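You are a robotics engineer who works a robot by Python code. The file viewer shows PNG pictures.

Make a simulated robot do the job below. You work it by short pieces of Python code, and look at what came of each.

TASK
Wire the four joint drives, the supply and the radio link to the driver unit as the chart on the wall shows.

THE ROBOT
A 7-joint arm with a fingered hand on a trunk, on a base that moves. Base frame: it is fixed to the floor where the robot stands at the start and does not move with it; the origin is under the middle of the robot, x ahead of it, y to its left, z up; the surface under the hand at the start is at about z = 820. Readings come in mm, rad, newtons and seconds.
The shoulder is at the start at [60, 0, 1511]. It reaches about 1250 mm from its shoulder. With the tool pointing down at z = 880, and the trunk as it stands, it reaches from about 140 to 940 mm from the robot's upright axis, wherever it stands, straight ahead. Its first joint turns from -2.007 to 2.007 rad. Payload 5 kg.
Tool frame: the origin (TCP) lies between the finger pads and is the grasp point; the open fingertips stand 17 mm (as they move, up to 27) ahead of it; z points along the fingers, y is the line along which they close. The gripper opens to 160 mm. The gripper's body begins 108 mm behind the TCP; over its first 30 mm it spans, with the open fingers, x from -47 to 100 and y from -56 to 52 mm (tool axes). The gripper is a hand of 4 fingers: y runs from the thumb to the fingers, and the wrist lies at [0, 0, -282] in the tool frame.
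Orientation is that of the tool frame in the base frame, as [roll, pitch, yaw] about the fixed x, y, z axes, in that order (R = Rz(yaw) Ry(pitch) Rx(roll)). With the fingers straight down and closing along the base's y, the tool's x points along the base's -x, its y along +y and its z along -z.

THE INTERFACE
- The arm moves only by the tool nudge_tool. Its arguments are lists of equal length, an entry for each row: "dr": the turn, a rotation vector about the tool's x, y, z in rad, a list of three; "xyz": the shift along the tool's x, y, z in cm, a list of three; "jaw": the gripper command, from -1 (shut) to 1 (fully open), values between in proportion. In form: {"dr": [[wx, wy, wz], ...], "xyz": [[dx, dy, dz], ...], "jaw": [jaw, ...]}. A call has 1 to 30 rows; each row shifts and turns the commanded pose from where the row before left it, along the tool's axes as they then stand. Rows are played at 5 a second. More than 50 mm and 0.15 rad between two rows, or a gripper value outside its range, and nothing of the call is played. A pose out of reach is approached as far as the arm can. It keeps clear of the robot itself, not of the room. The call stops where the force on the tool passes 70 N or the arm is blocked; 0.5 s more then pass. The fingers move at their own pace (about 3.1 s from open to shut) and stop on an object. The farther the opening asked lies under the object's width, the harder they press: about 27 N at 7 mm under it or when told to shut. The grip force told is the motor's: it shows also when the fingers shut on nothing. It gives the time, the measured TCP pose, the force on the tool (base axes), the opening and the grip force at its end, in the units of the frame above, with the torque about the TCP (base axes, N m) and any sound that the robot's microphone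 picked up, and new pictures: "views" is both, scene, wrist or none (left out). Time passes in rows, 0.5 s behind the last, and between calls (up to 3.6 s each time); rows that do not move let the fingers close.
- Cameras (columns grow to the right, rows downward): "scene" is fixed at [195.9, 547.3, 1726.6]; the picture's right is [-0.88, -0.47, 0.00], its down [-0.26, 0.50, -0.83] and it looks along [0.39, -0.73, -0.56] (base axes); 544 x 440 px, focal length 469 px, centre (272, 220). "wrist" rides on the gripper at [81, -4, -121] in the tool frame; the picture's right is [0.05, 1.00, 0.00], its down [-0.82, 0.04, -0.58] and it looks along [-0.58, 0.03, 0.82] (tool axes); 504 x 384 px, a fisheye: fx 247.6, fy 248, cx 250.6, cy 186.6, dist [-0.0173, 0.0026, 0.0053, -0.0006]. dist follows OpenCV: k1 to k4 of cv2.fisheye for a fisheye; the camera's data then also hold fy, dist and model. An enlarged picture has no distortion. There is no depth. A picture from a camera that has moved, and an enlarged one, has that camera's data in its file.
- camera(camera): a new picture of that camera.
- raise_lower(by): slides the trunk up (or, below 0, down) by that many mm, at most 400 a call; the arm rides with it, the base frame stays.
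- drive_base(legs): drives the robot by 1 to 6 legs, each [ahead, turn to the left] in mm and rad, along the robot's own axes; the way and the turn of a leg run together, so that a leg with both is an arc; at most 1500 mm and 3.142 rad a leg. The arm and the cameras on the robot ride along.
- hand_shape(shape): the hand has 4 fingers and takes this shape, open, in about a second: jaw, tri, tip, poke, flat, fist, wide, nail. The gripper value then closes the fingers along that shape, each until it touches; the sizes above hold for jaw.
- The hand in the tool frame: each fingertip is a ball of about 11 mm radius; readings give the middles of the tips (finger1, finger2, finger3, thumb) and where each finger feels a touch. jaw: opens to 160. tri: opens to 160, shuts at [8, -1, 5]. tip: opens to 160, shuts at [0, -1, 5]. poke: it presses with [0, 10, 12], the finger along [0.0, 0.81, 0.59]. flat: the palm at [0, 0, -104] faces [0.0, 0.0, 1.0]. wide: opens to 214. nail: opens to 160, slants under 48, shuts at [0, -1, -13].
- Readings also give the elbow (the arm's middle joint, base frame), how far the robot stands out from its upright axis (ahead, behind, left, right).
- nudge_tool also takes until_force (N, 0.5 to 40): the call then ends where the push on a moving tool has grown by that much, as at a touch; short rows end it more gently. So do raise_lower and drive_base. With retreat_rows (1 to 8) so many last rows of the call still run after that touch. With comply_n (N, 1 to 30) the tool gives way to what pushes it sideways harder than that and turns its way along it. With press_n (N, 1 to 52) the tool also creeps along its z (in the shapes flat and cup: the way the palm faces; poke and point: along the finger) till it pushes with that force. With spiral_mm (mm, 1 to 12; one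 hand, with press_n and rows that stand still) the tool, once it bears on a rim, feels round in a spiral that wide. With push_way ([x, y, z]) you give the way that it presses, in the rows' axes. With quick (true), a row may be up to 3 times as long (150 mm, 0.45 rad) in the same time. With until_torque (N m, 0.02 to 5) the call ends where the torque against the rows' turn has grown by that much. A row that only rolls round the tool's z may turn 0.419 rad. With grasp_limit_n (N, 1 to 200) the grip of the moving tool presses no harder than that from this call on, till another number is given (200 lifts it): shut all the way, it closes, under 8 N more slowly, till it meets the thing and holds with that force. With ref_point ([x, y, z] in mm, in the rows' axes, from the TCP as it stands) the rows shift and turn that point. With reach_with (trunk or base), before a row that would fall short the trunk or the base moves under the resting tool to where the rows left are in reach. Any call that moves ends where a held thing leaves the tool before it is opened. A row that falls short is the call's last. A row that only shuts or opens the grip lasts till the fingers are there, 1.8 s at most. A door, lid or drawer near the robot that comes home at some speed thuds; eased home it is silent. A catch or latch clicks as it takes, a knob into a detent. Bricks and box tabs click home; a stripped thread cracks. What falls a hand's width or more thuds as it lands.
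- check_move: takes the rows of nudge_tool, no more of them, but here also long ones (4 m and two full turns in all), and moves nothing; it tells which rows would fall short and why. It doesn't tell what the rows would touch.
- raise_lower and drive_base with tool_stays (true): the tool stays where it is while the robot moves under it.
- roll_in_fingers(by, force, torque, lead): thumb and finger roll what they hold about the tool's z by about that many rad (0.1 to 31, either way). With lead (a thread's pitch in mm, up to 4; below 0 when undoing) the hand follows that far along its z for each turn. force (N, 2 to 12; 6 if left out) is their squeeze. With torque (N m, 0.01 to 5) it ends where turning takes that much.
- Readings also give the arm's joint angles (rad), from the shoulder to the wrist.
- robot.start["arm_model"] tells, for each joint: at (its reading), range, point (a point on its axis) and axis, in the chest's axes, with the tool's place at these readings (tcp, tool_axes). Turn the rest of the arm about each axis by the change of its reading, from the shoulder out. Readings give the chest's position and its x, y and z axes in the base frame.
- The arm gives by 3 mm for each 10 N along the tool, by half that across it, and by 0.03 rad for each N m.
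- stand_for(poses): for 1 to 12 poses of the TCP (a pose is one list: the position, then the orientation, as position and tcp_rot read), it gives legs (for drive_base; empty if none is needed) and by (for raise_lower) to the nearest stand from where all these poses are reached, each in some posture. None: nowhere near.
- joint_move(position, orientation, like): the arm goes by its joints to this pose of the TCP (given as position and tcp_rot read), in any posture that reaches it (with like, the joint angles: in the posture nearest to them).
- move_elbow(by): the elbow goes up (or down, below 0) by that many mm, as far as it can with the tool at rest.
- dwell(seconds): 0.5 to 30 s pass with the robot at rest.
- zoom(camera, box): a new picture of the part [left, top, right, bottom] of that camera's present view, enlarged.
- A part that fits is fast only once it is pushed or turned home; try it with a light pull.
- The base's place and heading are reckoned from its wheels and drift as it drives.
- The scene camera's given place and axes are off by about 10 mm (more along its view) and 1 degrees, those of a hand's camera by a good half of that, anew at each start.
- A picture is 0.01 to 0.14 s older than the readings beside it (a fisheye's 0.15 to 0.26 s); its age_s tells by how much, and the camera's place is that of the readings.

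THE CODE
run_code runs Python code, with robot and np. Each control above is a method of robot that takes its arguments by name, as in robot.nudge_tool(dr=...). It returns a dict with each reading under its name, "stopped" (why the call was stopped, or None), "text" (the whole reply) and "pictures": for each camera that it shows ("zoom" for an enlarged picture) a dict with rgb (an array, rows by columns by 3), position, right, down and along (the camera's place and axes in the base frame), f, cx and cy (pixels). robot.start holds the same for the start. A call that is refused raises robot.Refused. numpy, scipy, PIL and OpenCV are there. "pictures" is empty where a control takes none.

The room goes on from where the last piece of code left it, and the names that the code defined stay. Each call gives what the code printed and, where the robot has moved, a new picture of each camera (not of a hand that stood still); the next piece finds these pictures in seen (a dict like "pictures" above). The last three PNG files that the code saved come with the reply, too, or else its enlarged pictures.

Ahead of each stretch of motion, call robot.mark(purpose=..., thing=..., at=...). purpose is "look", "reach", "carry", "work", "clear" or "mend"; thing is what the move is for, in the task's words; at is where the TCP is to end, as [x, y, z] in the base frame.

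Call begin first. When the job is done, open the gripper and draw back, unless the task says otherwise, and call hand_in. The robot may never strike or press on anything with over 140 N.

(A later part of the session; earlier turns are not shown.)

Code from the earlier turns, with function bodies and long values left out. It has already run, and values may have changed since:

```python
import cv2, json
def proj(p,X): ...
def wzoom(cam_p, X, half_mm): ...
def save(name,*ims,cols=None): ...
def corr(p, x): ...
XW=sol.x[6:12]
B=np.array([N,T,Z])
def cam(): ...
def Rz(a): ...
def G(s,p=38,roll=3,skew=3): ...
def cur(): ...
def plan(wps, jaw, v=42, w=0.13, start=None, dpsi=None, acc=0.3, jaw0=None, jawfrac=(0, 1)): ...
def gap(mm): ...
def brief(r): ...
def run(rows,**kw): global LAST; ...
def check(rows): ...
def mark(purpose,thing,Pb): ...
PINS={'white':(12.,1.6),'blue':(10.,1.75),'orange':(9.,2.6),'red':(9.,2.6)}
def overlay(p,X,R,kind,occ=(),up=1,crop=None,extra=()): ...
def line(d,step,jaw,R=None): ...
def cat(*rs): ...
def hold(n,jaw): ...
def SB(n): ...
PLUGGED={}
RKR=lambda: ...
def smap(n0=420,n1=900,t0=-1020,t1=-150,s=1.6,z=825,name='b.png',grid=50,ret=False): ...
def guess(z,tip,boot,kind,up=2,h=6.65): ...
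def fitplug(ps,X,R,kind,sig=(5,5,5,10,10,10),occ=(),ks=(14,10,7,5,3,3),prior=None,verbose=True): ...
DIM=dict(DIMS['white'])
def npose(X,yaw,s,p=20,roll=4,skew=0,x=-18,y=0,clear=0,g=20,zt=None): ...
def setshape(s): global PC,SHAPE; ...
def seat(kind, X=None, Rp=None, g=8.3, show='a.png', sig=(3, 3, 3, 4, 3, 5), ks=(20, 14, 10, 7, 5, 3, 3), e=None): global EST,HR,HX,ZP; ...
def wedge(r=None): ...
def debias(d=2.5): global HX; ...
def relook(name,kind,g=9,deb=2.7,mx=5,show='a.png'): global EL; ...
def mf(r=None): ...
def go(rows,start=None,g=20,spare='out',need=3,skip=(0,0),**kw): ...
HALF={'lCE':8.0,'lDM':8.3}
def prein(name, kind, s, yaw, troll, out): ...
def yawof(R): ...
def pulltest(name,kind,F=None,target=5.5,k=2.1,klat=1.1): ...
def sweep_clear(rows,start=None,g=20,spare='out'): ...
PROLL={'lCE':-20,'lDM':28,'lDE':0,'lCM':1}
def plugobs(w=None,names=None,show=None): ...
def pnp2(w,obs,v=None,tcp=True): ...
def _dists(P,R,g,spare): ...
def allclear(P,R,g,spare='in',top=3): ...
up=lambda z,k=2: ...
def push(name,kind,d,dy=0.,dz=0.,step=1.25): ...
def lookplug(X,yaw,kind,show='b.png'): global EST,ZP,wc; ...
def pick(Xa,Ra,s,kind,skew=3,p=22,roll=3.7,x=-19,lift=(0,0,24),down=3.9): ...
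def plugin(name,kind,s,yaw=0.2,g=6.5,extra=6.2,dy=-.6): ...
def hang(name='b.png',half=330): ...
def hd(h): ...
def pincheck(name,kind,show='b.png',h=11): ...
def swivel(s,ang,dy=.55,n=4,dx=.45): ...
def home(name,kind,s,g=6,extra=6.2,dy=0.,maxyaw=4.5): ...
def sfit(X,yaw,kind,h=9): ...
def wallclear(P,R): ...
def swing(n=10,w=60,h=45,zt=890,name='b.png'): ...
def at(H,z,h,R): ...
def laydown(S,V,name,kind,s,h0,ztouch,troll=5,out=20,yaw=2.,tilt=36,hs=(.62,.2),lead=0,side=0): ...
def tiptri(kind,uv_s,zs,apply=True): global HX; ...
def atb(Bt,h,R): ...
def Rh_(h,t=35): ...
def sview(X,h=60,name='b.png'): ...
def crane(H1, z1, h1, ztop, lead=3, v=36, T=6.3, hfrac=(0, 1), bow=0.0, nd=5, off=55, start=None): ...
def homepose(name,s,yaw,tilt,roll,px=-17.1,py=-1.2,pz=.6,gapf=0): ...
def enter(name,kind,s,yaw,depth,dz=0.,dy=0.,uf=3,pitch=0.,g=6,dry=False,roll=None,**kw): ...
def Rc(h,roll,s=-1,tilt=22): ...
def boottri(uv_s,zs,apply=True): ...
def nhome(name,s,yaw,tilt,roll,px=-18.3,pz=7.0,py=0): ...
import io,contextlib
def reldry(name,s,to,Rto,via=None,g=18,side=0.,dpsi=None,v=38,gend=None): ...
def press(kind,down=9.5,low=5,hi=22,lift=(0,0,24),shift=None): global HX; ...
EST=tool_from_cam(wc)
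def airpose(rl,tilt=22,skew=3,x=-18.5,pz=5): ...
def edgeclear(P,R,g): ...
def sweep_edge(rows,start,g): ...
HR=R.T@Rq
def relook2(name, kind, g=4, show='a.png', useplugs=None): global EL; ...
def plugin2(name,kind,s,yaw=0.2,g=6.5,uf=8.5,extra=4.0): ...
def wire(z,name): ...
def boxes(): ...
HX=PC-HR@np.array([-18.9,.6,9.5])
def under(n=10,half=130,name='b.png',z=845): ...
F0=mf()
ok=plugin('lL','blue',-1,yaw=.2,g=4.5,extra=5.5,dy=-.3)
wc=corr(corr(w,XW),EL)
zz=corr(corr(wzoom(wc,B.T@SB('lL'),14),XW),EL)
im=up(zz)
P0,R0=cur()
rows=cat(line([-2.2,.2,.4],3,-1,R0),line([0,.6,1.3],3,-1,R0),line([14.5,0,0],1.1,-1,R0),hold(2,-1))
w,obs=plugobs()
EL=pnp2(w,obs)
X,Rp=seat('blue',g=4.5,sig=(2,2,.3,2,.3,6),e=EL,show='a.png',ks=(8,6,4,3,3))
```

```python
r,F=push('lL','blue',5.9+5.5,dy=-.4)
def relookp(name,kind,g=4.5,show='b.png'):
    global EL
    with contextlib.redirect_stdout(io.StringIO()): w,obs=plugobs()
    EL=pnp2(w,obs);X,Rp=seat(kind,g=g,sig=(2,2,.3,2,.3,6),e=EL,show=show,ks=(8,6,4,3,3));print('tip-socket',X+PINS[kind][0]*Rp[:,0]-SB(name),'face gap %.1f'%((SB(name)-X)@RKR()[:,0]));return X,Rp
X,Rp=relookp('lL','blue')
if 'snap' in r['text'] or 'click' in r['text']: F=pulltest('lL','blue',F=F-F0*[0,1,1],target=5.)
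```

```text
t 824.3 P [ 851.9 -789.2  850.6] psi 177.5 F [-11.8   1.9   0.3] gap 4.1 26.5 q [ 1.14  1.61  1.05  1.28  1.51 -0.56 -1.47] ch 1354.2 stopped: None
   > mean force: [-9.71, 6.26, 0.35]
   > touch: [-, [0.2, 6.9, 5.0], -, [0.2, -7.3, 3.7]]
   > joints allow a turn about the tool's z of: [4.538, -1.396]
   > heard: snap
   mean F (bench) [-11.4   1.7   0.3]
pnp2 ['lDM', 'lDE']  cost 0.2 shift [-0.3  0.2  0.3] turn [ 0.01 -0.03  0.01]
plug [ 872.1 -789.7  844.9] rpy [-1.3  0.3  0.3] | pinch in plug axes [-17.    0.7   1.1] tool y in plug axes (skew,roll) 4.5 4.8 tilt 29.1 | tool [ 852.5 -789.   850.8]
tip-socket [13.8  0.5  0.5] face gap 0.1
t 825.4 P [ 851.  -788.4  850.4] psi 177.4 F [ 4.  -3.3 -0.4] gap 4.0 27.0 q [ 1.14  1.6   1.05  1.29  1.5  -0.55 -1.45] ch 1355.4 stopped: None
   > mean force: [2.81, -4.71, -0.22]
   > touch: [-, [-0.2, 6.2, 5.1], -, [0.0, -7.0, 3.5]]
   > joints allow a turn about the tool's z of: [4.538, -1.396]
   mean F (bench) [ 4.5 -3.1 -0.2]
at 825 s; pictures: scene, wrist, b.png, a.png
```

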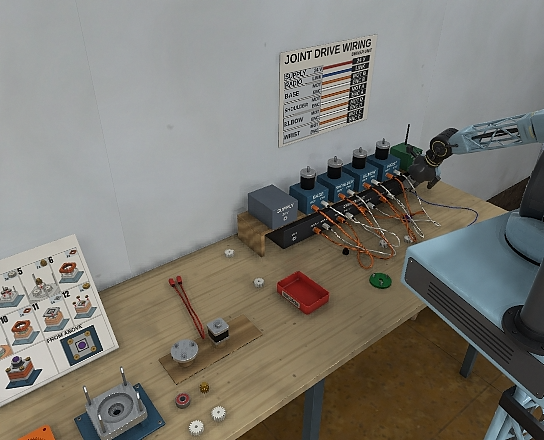

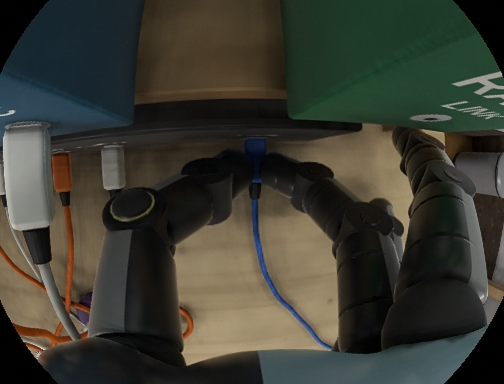

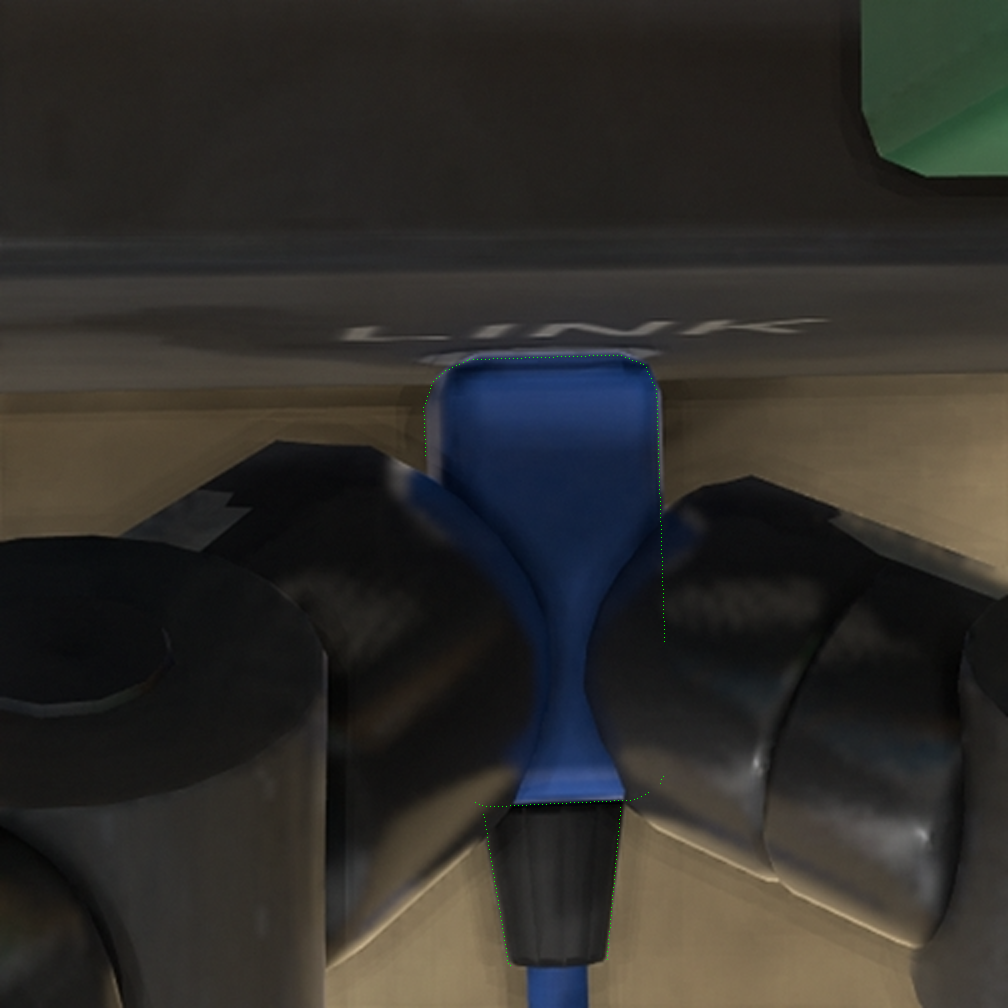

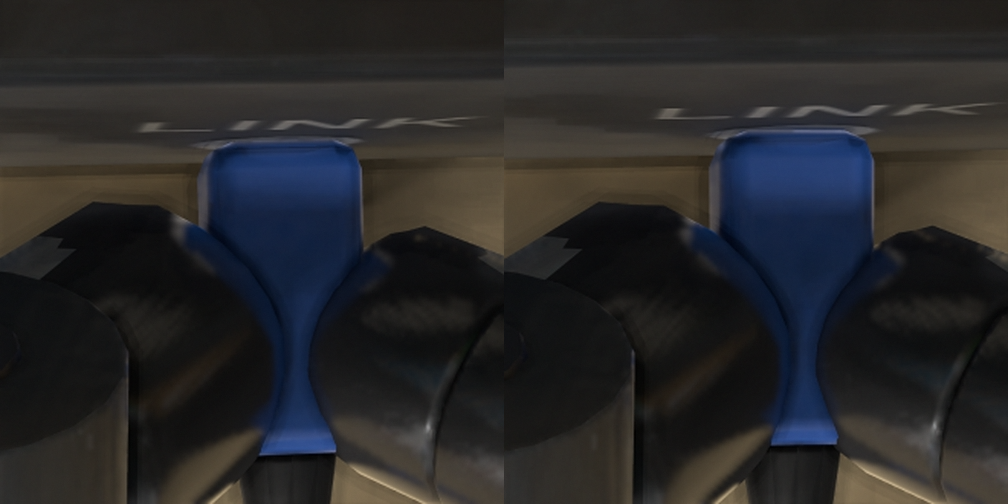

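```python
PLUGGED['lL']='blue';HALF['lL']=6.8;PROLL['lL']=-1
P0,R0=cur()
Rto=Rz(112)@G(1,14,3.7,0);to=np.array([610,-745,1000.])
via=[(P0+[-40,-16,34],R0),(P0+[-110,-25,85],None)]
rows=reldry('lL',-1,to,Rto,via=via,g=17,dpsi='short')
```

```text
path clearance [1, 1, 3, 7, 21, 54, 81, 99, 111, 121, 129, 136, 142, 147, 151, 155, 157, 158] things min 104 at row 0
18 rows: every row is in reach
fingertips at the last pose, as now bent (base frame): [[153.0, -954.0, 995.0], [239.0, -928.0, 997.0], [156.0, -896.0, 1010.0], [262.0, -929.0, 998.0]]
at 825 s; pictures: scene, wrist
```

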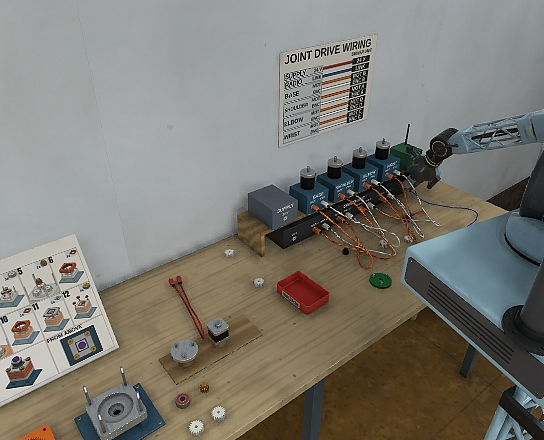

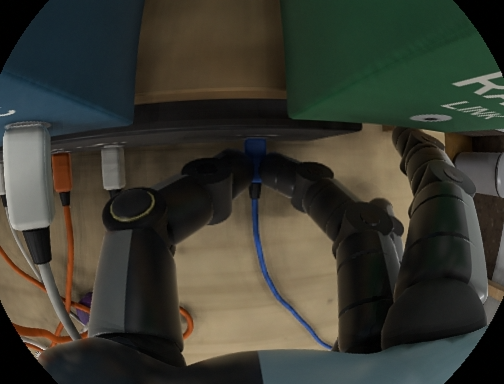

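```python
Rto=Rz(132)@G(1,6,3.7,0);to=np.array([670,-780,1000.])
rows=reldry('lL',-1,to,Rto,via=via,g=17,dpsi='short')
mark('clear','plug in LINK',to);r=run(rows)
w=cam();wc=corr(w,XW);save('a.png',up(w))
zz=corr(wzoom(wc,B.T@np.array([560,-660,825.]),130),XW);save('b.png',up(zz))
```

```text
path clearance [1, 1, 3, 7, 20, 52, 76, 90, 100, 109, 117, 124, 131, 135, 137] things min 104 at row 0
15 rows: every row is in reach
fingertips at the last pose, as now bent (base frame): [[208.0, -1043.0, 999.0], [279.0, -989.0, 997.0], [190.0, -986.0, 1005.0], [301.0, -982.0, 997.0]]
t 828.9 P [ 669.5 -780.  1000.4] psi 131.8 F [-0.2 -0.1 -0.1] gap 19.6 0.1 q [ 1.19  1.32  1.06  1.37  1.97 -1.26 -0.9 ] ch 1356.9 stopped: None
   > joints allow a turn about the tool's z of: [4.363, -2.094]
at 829 s; pictures: scene, wrist, a.png, b.png
```

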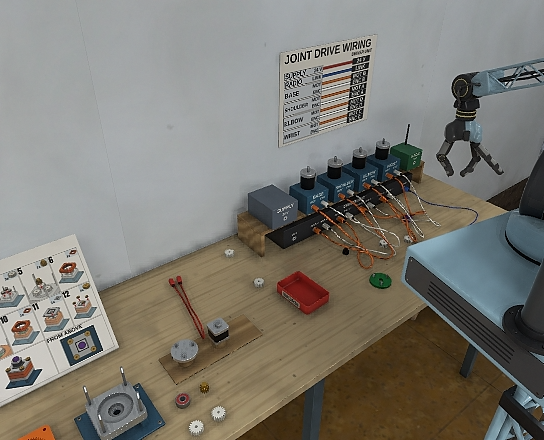

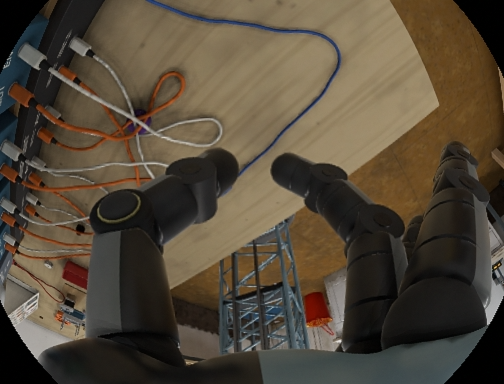

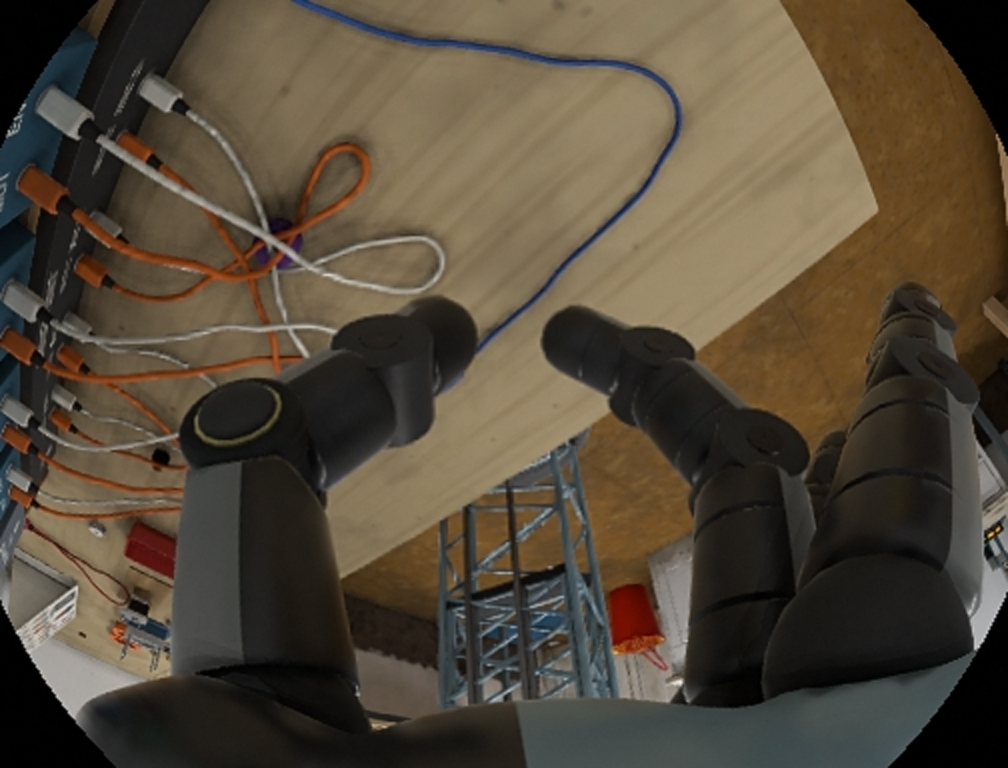

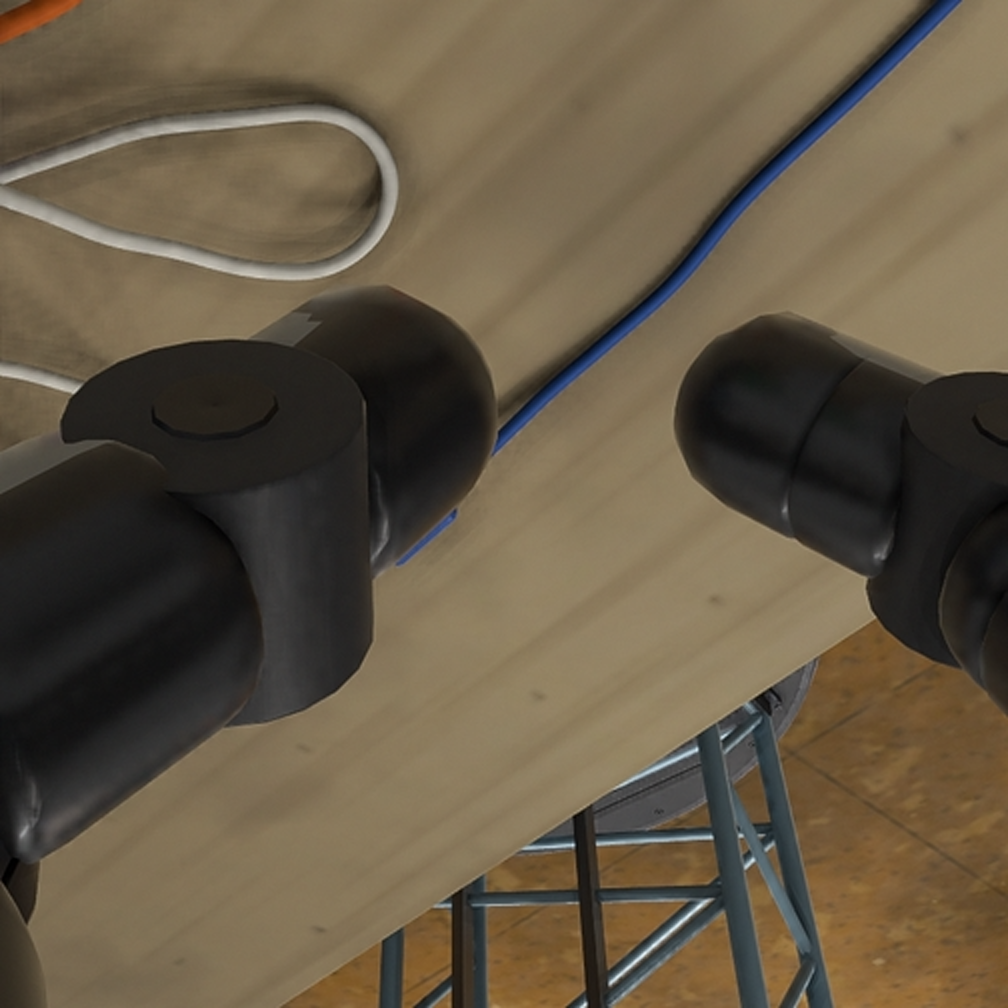

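```python
THING='blue plug for RADIO LINK'
mark('reach',THING,[565,-650,835]);LAST=robot.hand_shape(shape='nail');setshape('nail');brief(LAST)
w=cam();wc=corr(w,XW)
zz=corr(wzoom(wc,B.T@np.array([568,-635,825.]),70),XW);save('b.png',up(zz));save('a.png',up(w))
```

```text
t 829.8 P [ 669.6 -780.3 1000.1] psi 131.9 F [-0.5 -0.9 -1.3] gap 160.0 0.1 q [ 1.19  1.32  1.06  1.37  1.97 -1.26 -0.9 ] ch 1356.9 stopped: None
at 830 s; pictures: scene, wrist, b.png, a.png
```

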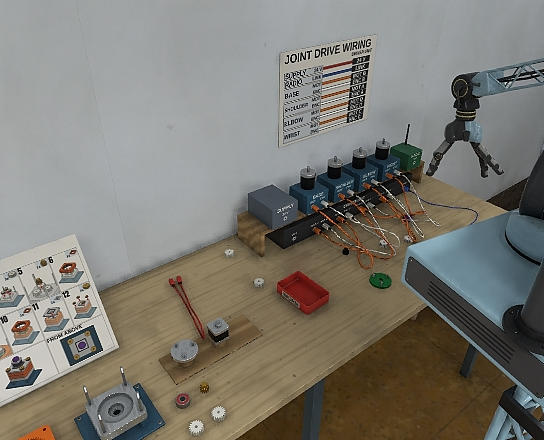

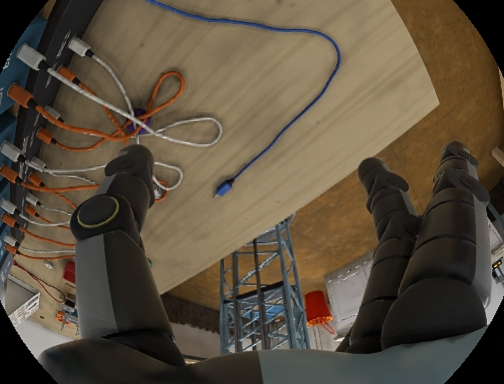

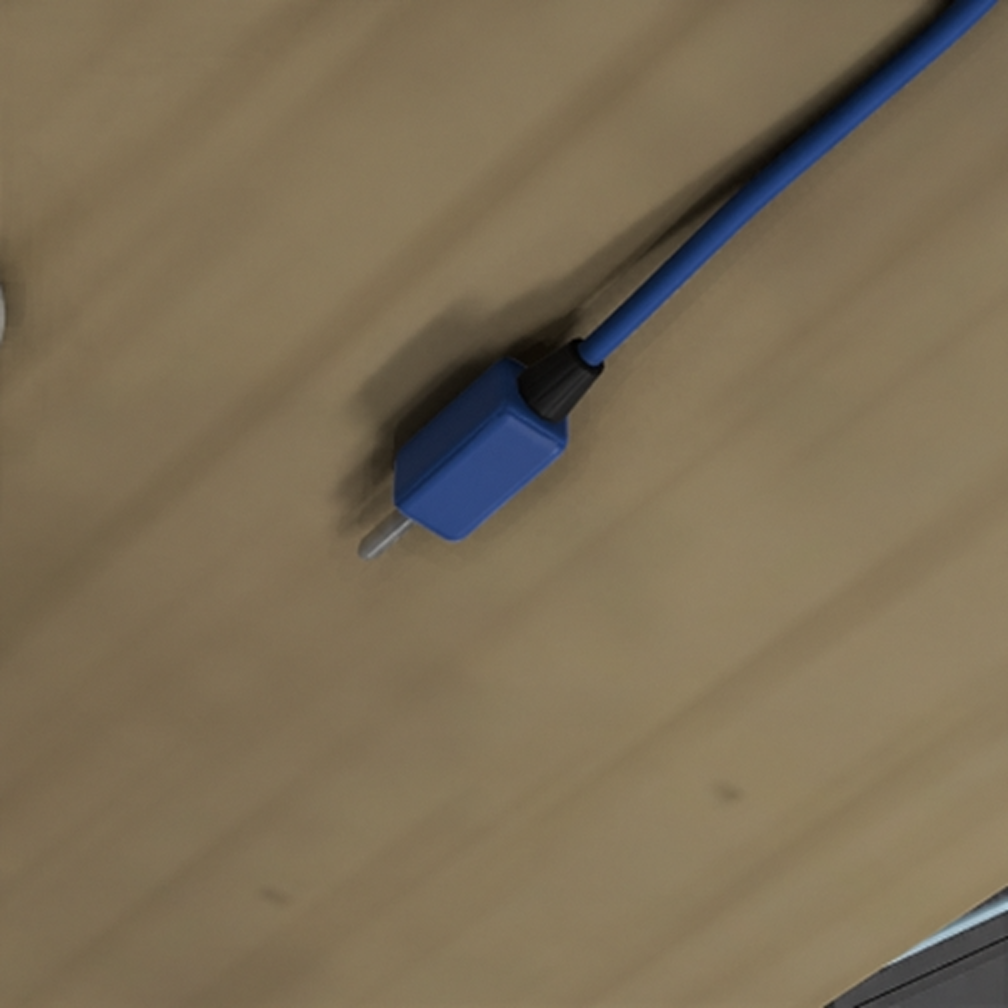

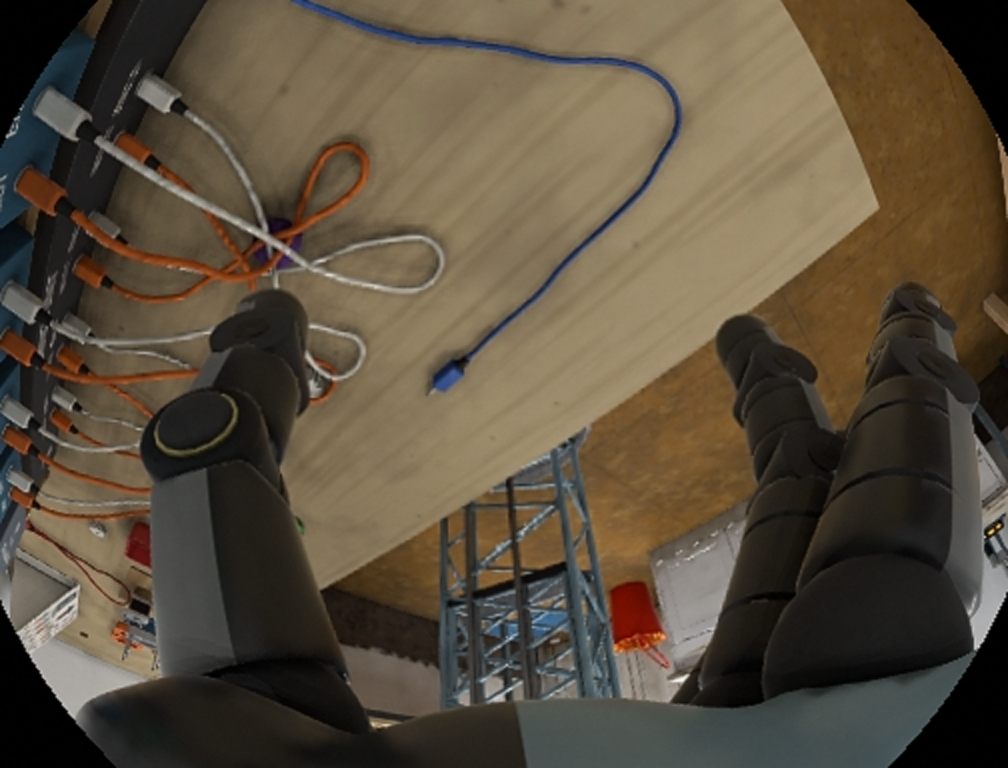

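```python
print(DIM)
Xg,Rg=guess(zz,(365,552),(592,354),'blue');print(Xg,yawof(Rg))
Xa,Ra=fitplug([zz],Xg,Rg,'blue',sig=(5,5,.3,6,3,6));save('b.png',overlay(zz,Xa,Ra,'blue'))
ya=yawof(Ra)
P,R=npose(Xa,ya,1,p=22,roll=3.7,skew=3,clear=48)
rows=plan([(P+[8,-12,45],R),(P,R)],gap(20),v=16,w=.06,acc=.3);print(len(rows['dr']));sweep_clear(rows,None,60,'out');check(rows)
for roll in(4,10,15,20,25,30,35):
  for tilt in (22,):
    Pn,Rn=nhome('uL',1,.5,tilt,roll);print(roll,allclear(Pn,Rn,7,'out',top=4))
```

```text
{'L': 25.6, 'W': 13.0, 'c': 2.1, 'bl': 10.0, 'br0': 4.15, 'br1': 2.9}
[ 577.9 -628.1  826.8] 90.72416854958166
plug [ 577.9 -627.5  826.8] rpy [ 0.1 -0.4 91.2] rms 0.15 sd [0.18 0.24 0.3  1.6  0.69 0.44]
20
path clearance [121, 122, 123, 125, 127, 128, 130, 131, 132, 134, 135, 134, 124, 113, 101, 88, 74, 60, 51, 47] things min 72 at row 19
20 rows: every row is in reach
fingertips at the last pose, as now bent (base frame): [[133.0, -809.0, 881.0], [179.0, -787.0, 870.0], [154.0, -757.0, 904.0], [344.0, -848.0, 859.0]]
4 spare/drv-180 -17.9, sparenail/drv-180 -16.2, spare/BuWE -0.5, th/radio 5.9
10 spare/drv-180 -11.9, sparenail/drv-180 -5.1, th/radio 5.9, thnail/radio 7.2
15 spare/drv-180 -1.7, sparenail/drv-180 4.1, th/radio 5.9, thnail/radio 7.2
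20 th/radio 5.9, thnail/radio 7.2, f2nail/radio 7.7, spare/drv-180 8.2
25 th/radio 5.9, thnail/radio 7.2, f2nail/radio 7.7, f2/radio 8.2
30 th/radio 6.0, thnail/radio 7.2, f2nail/radio 7.7, f2/radio 8.2
35 th/radio 6.0, thnail/radio 7.2, f2nail/radio 7.7, f2/radio 8.2
at 830 s; pictures: scene, wrist, b.png
```

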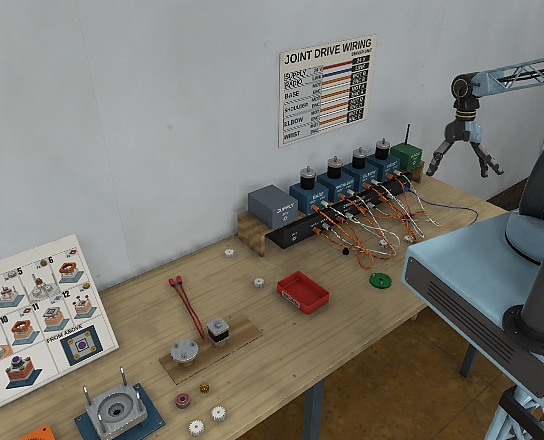

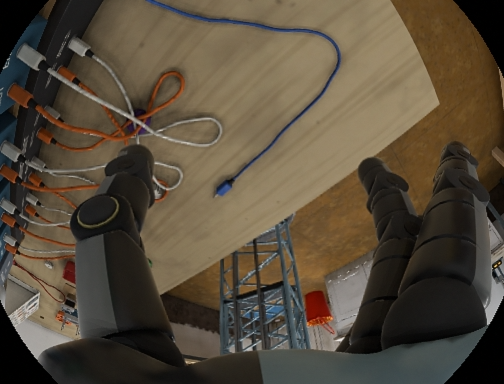

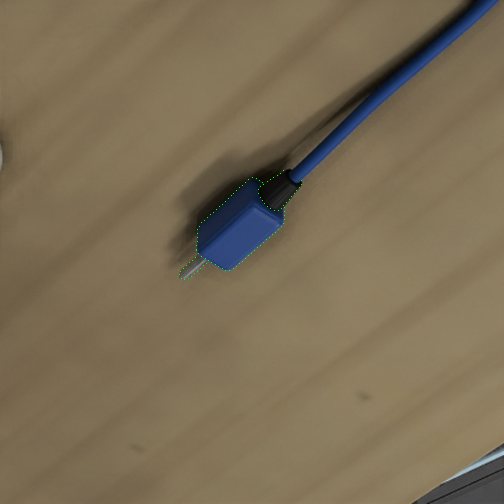

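```python
rows=plan([(P+[12,-18,42],None),(P,R)],gap(20),v=18,w=.075,acc=.3);print(len(rows['dr']))
mark('reach',THING,P-[0,0,48]);r=go(rows,g=60)
Xa,Ra=lookplug(Xa,ya,'blue')
```

```text
15
path clearance [122, 123, 126, 129, 131, 131, 132, 128, 116, 104, 91, 76, 62, 52, 47] things min 72 at row 14
t 833.3 P [ 577.2 -638.7  869.1] psi 93.7 F [ 0.3 -0.3  0.3] gap 21.0 0.1 q [ 1.32  1.44  0.94  1.6   2.14 -1.08 -0.29] ch 1356.9 stopped: None
   > joints allow a turn about the tool's z of: [3.665, -2.793]
plug [ 578.1 -626.3  826.5] rpy [-1.1  0.1 91.1] z by length 829.4 tool z cam/read 869.8 869.1
at 833 s; pictures: scene, wrist, b.png
```

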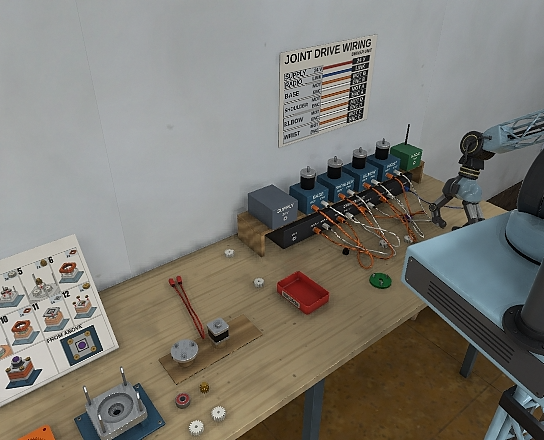

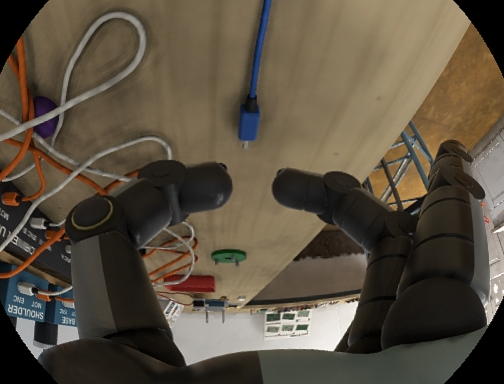

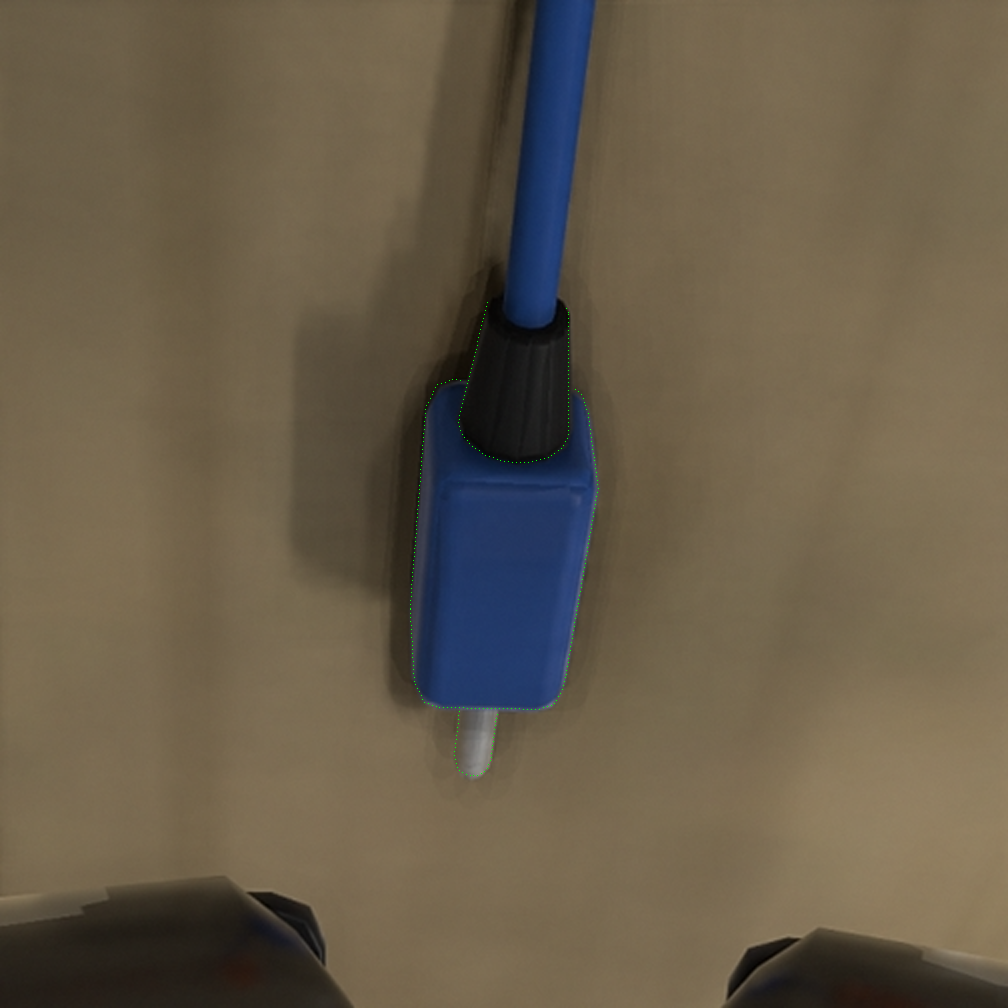

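```python
o=pick(Xa,Ra,1,'blue',x=-18.5)
```

```text
path clearance [44, 34, 18, 8, 3] things min 57 at row 4
t 834.6 P [ 576.4 -640.8  823.6] psi 93.2 F [-0.3  0.3 -0.4] gap 20.0 0.0 q [ 1.3   1.5   0.91  1.56  2.11 -1.04 -0.3 ] ch 1356.9 stopped: None
   > joints allow a turn about the tool's z of: [3.665, -2.793]
plug [ 579.2 -629.4  825.8] rpy [ 2.1 -1.7 90.5] | pinch in plug axes [-16.    1.1  11.2] tool y in plug axes (skew,roll) 3.4 1.6 tilt 19.9 | tool [ 576.9 -640.8  824.3]
t 838.1 P [ 576.3 -642.7  844.3] psi 93.3 F [ 0.8 -0.1 -0.1] gap 8.5 6.8 q [ 1.31  1.48  0.92  1.58  2.12 -1.06 -0.29] ch 1356.9 stopped: None
   > touch: [-, [0.1, 4.9, -12.5], -, [-0.4, -7.9, -12.5]]
   > joints allow a turn about the tool's z of: [3.665, -2.793]
   wedge: f2 x 8 z -6 deg (r 8.4) | th x -1 z 10 deg (r 10.7)
plug [ 577.  -626.1  848.4] rpy [ 2.6 -0.1 92.3] | pinch in plug axes [-22.9  -0.3   7.7] tool y in plug axes (skew,roll) 1.6 1.0 tilt 21.5 | tool [ 576.8 -644.1  843.7]
at 838 s; pictures: scene, wrist, a.png
```

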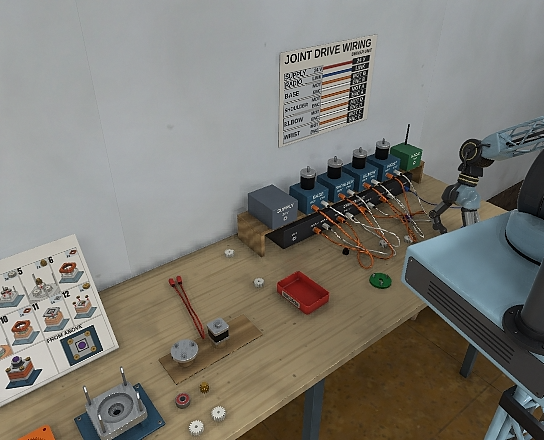

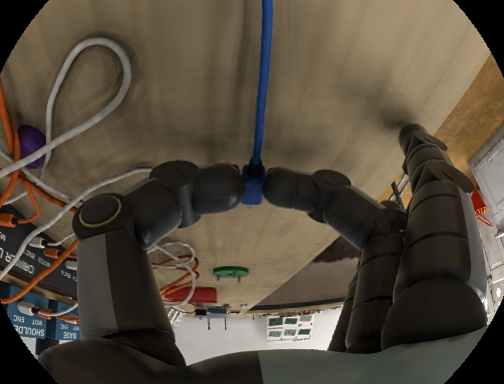

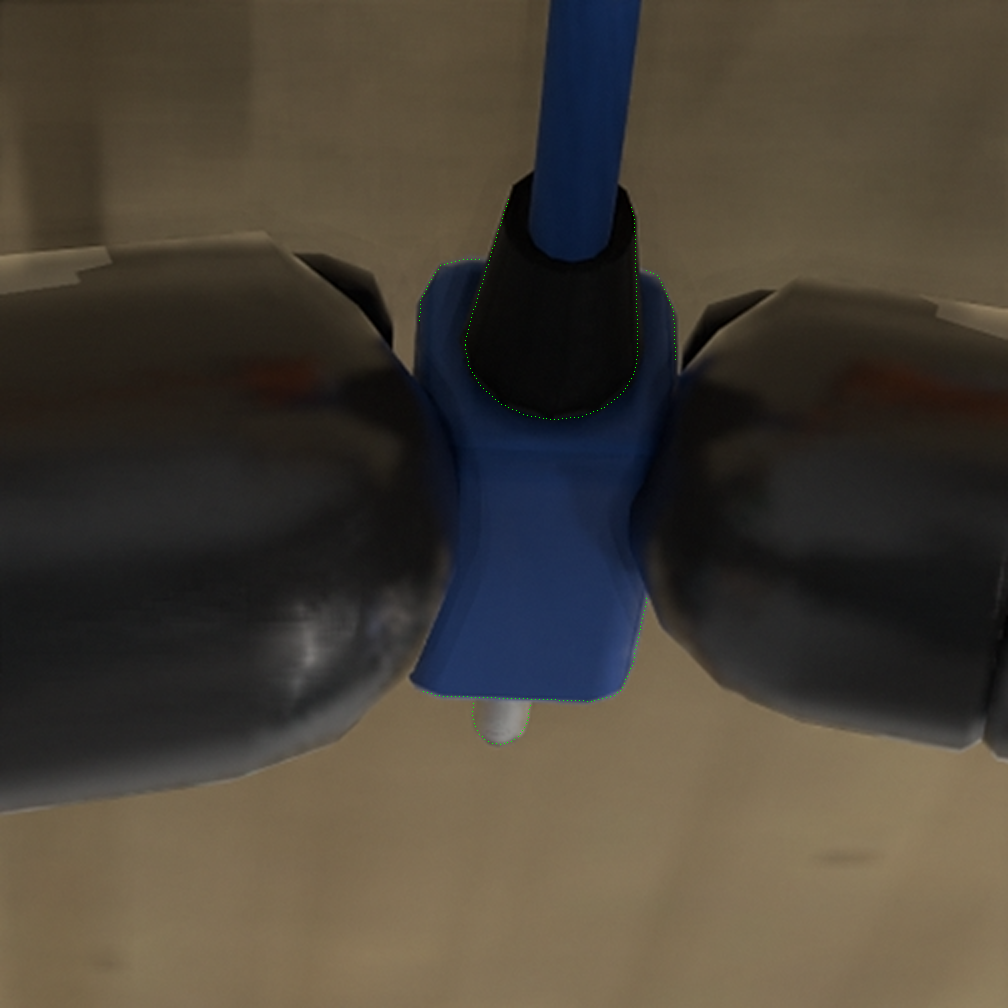

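```python
debias(-0.8) if False else None
P0,R0=cur()
for roll in(25,30,33):
    Pt,Rt=prein('uL','blue',1,.5,roll,-13.4);print(roll,allclear(Pt,Rt,8,'out',top=6))
Pt,Rt=prein('uL','blue',1,.5,30,13)
wp=[(P0+[3,-12,50],None),(np.array([605,-715,955.]),Rc(72,10,1)),(np.array([680,-795,985.]),Rc(34,22,1)),(Pt+[-62,2,20],Rc(6,30,1)),(Pt+[-14,0,2],Rt),(Pt,Rt)]
rows=plan(wp,-1,v=26,w=.11,acc=.25,dpsi='short');sweep_clear(rows,None,8,'out');check(rows)
```

```text
25 th/radio 10.5, thnail/radio 12.1, f2nail/radio 13.1, f2/radio 13.7, spare/drv-180 18.2, sparenail/mot-180 20.6
30 th/radio 10.5, thnail/radio 12.1, f2nail/radio 13.1, f2/radio 13.7, sparenail/mot-180 24.1, th/shelf 25.1
33 th/radio 10.5, thnail/radio 12.1, f2nail/radio 13.1, f2/radio 13.7, th/shelf 24.3, sparenail/mot-180 26.7
path clearance [30, 42, 60, 83, 101, 117, 130, 139, 145, 149, 152, 154, 155, 148, 142, 136, 128, 113, 94, 69, 50, 40, 36] things min 74 at row 0
23 rows: every row is in reach
fingertips at the last pose, as now bent (base frame): [[423.0, -1000.0, 970.0], [411.0, -1088.0, 949.0], [471.0, -1029.0, 991.0], [400.0, -1113.0, 935.0]]
at 838 s; pictures: scene, wrist
```

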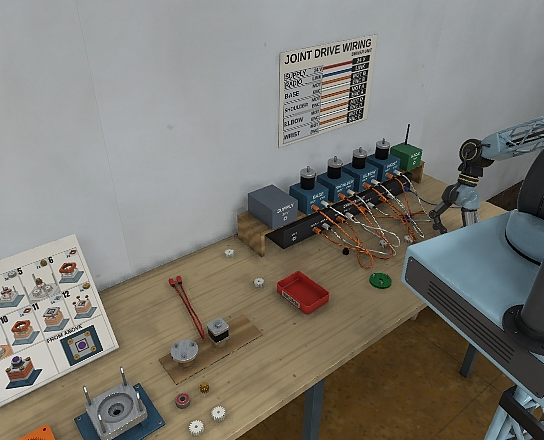

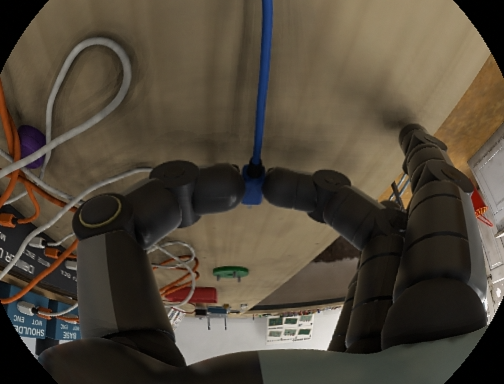

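```python
Pt,Rt=prein('uL','blue',1,.5,27,13)
wp=[(P0+[3,-12,50],None),(np.array([605,-715,955.]),Rc(72,10,1)),(np.array([680,-795,985.]),Rc(34,20,1)),(Pt+[-62,2,20],Rc(6,27,1)),(Pt+[-14,0,2],Rt),(Pt,Rt)]
rows=plan(wp,-1,v=26,w=.11,acc=.25,dpsi='short')
mark('carry',THING,Pt);r=go(rows,g=8)
F0=mf();X,Rp=relook('uL','blue',g=8,deb=0);zs=pincheck('uL','blue',show='b.png');smap(name='c.png')
```

```text
path clearance [30, 42, 60, 82, 101, 117, 130, 139, 145, 149, 153, 155, 156, 149, 143, 136, 128, 113, 93, 66, 47, 36, 32] things min 74 at row 0
t 843.2 P [ 827.3 -827.9  933.2] psi -3.2 F [0.4 0.7 0.6] gap 6.6 7.3 q [ 0.96  1.69  1.21  0.5   2.46 -1.33  0.8 ] ch 1352.9 stopped: None
   > touch: [-, [-0.3, 5.2, -11.6], -, [-0.5, -7.4, -13.0]]
   > joints allow a turn about the tool's z of: [2.269, -3.84]
   mean F (bench) [0.4 0.7 0.6]
pnp ['uL'] cost 1.0 shift [-0.6  0.7 -1.1] turn [ 0.16  0.02 -0.  ]
plug [ 843.9 -831.4  935.8] rpy [23.9  0.  -0.7] | pinch in plug axes [-21.7  -0.2   7.3] tool y in plug axes (skew,roll) 2.6 3.2 tilt 20.8 | tool [ 827.  -828.   931.7]
tip-socket [-14.2  -1.5  -2.6] face gap 28.1
at 843 s; pictures: scene, wrist, a.png, b.png, c.png
```

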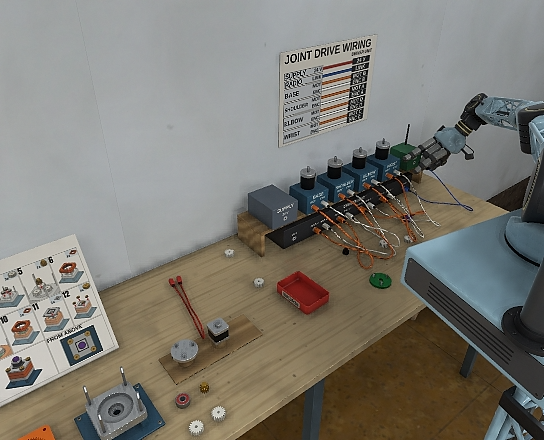

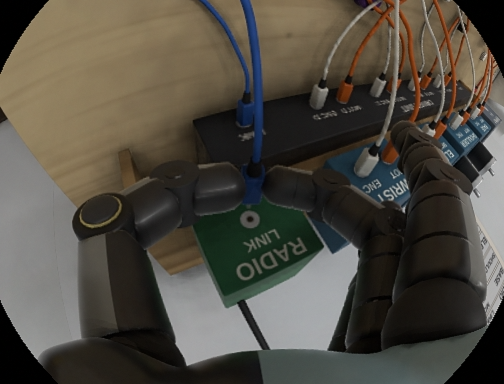

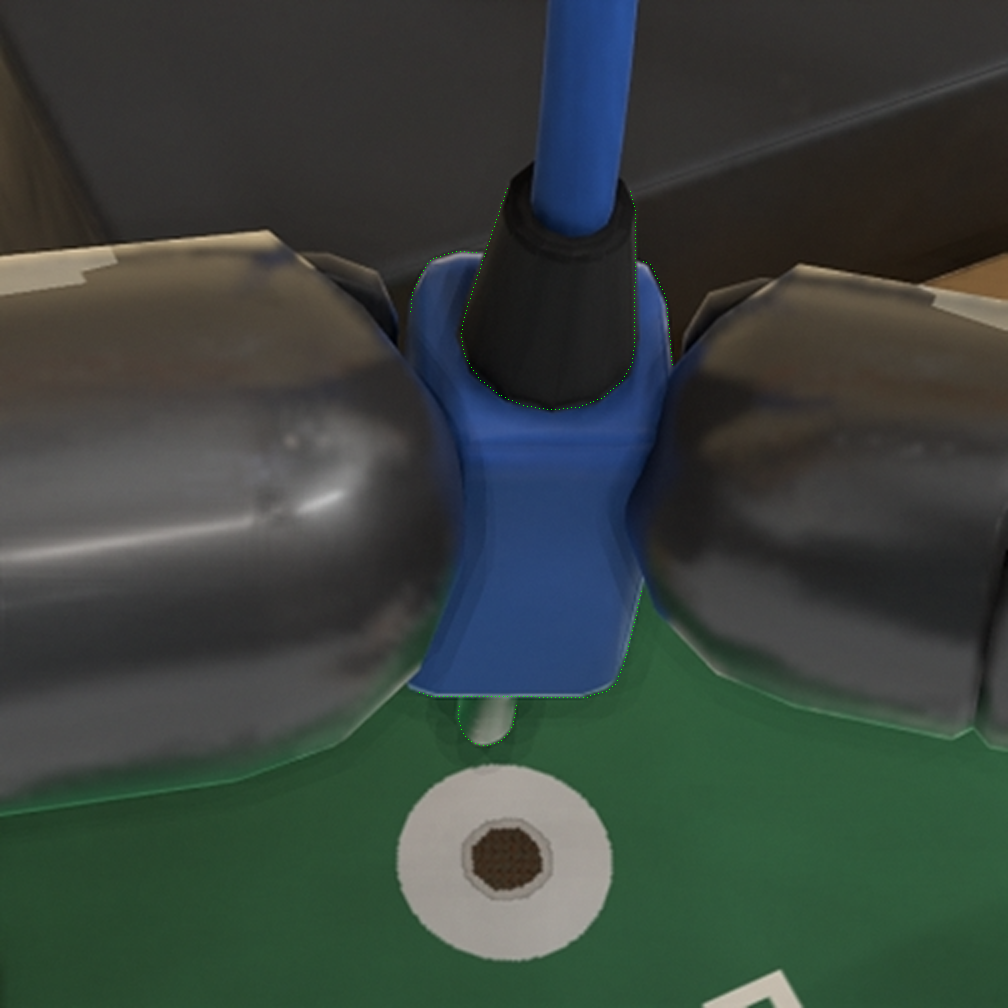

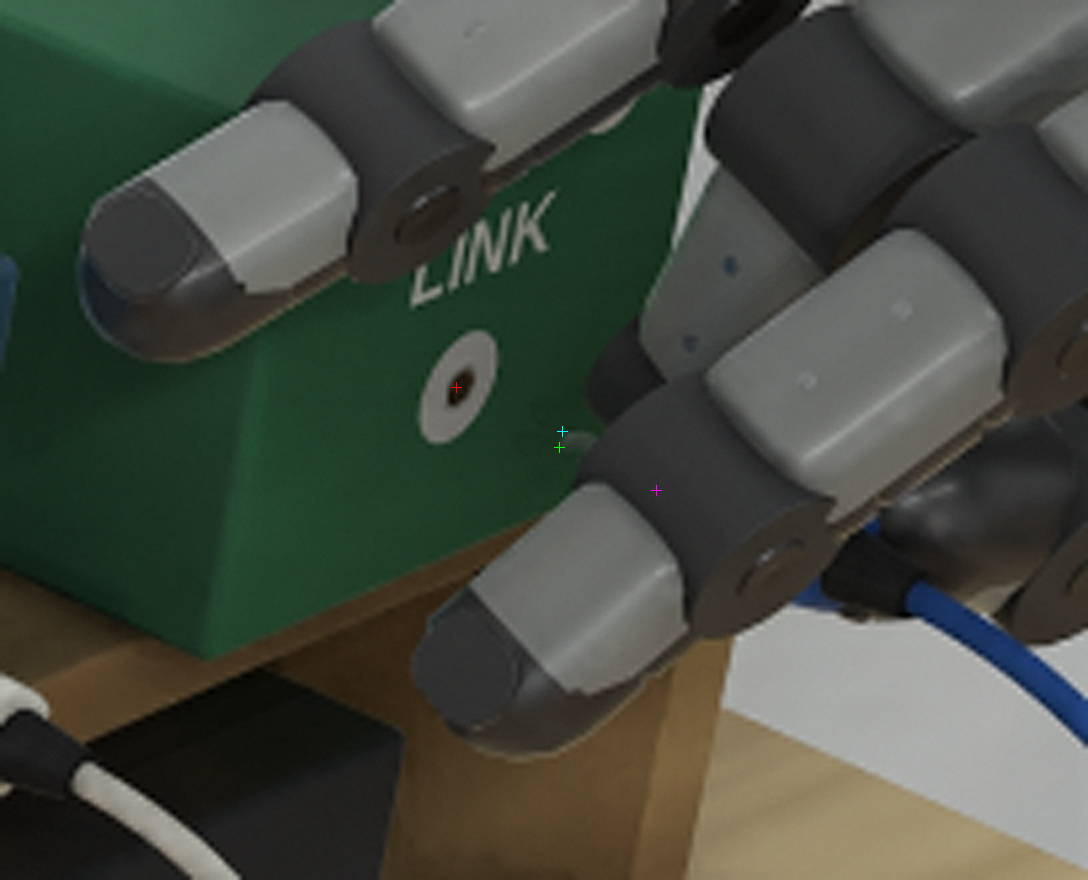

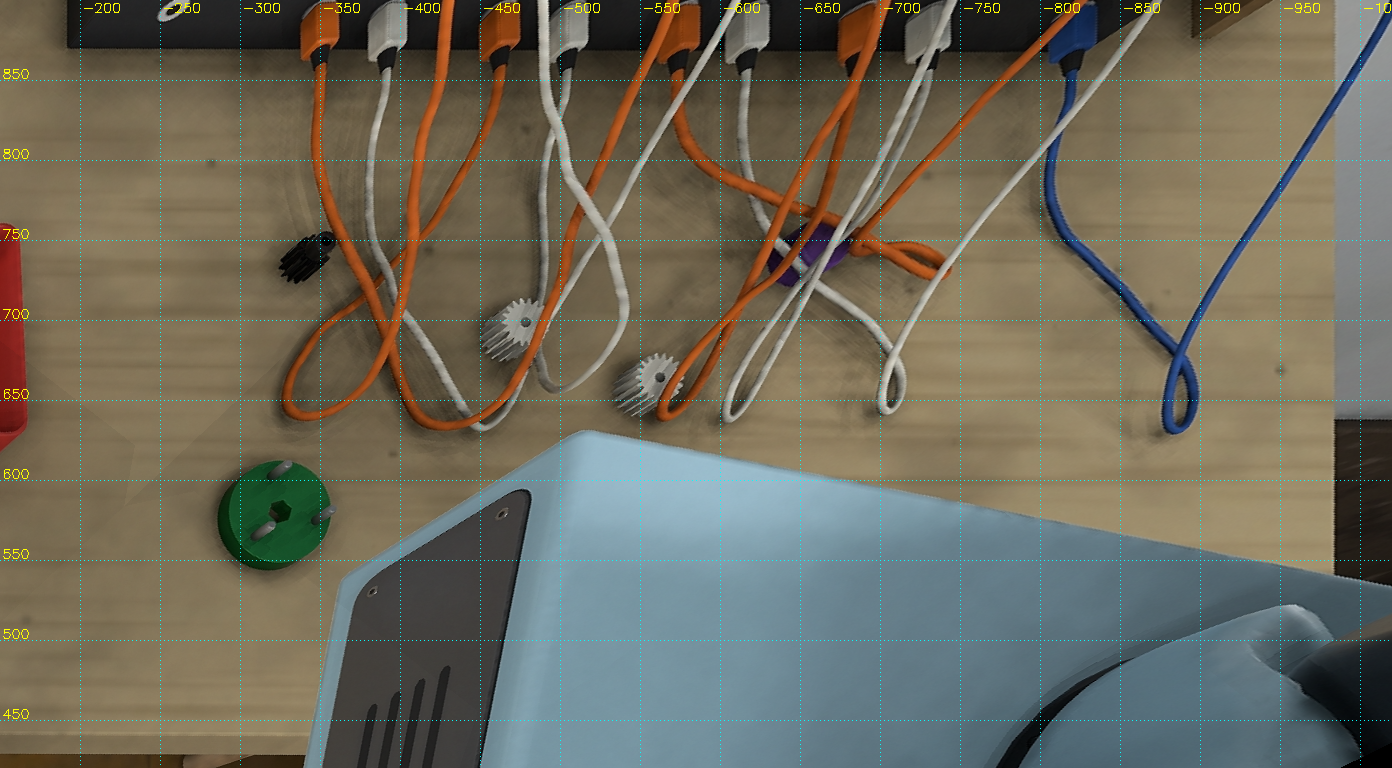

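```python
tiptri('blue',(565-4,440+1),zs,apply=False);boottri((911-4,598+1),zs,apply=False)
z2=sview(SB('uL')+[-20,0,0],5,'b.png');im=up(z2).astype(float);im=np.clip(im*1.8,0,255).astype(np.uint8);P,R=EST;X=P+R@HX;Rp=R@HR
for Q,col in((X+13.9*Rp[:,0],(0,255,0)),(SB('uL'),(255,0,0))):
    q=proj(z2,B.T@Q)*2;print(q);cv2.drawMarker(im,(int(q[0]),int(q[1])),col,0,11)
save('b.png',im)
```

```text
tip by two cameras [ 857.7 -831.7  936.2] [0.34, 0.34] model [ 857.8 -831.6  935.8] along ray -0.3
boot by two cameras [ 808.5 -831.   936. ] [0.21, 0.21] model [ 808.3 -831.   935.8] along ray 0.0
[527.4 463.1]
[424.9 403.5]
at 843 s; pictures: b.png
```

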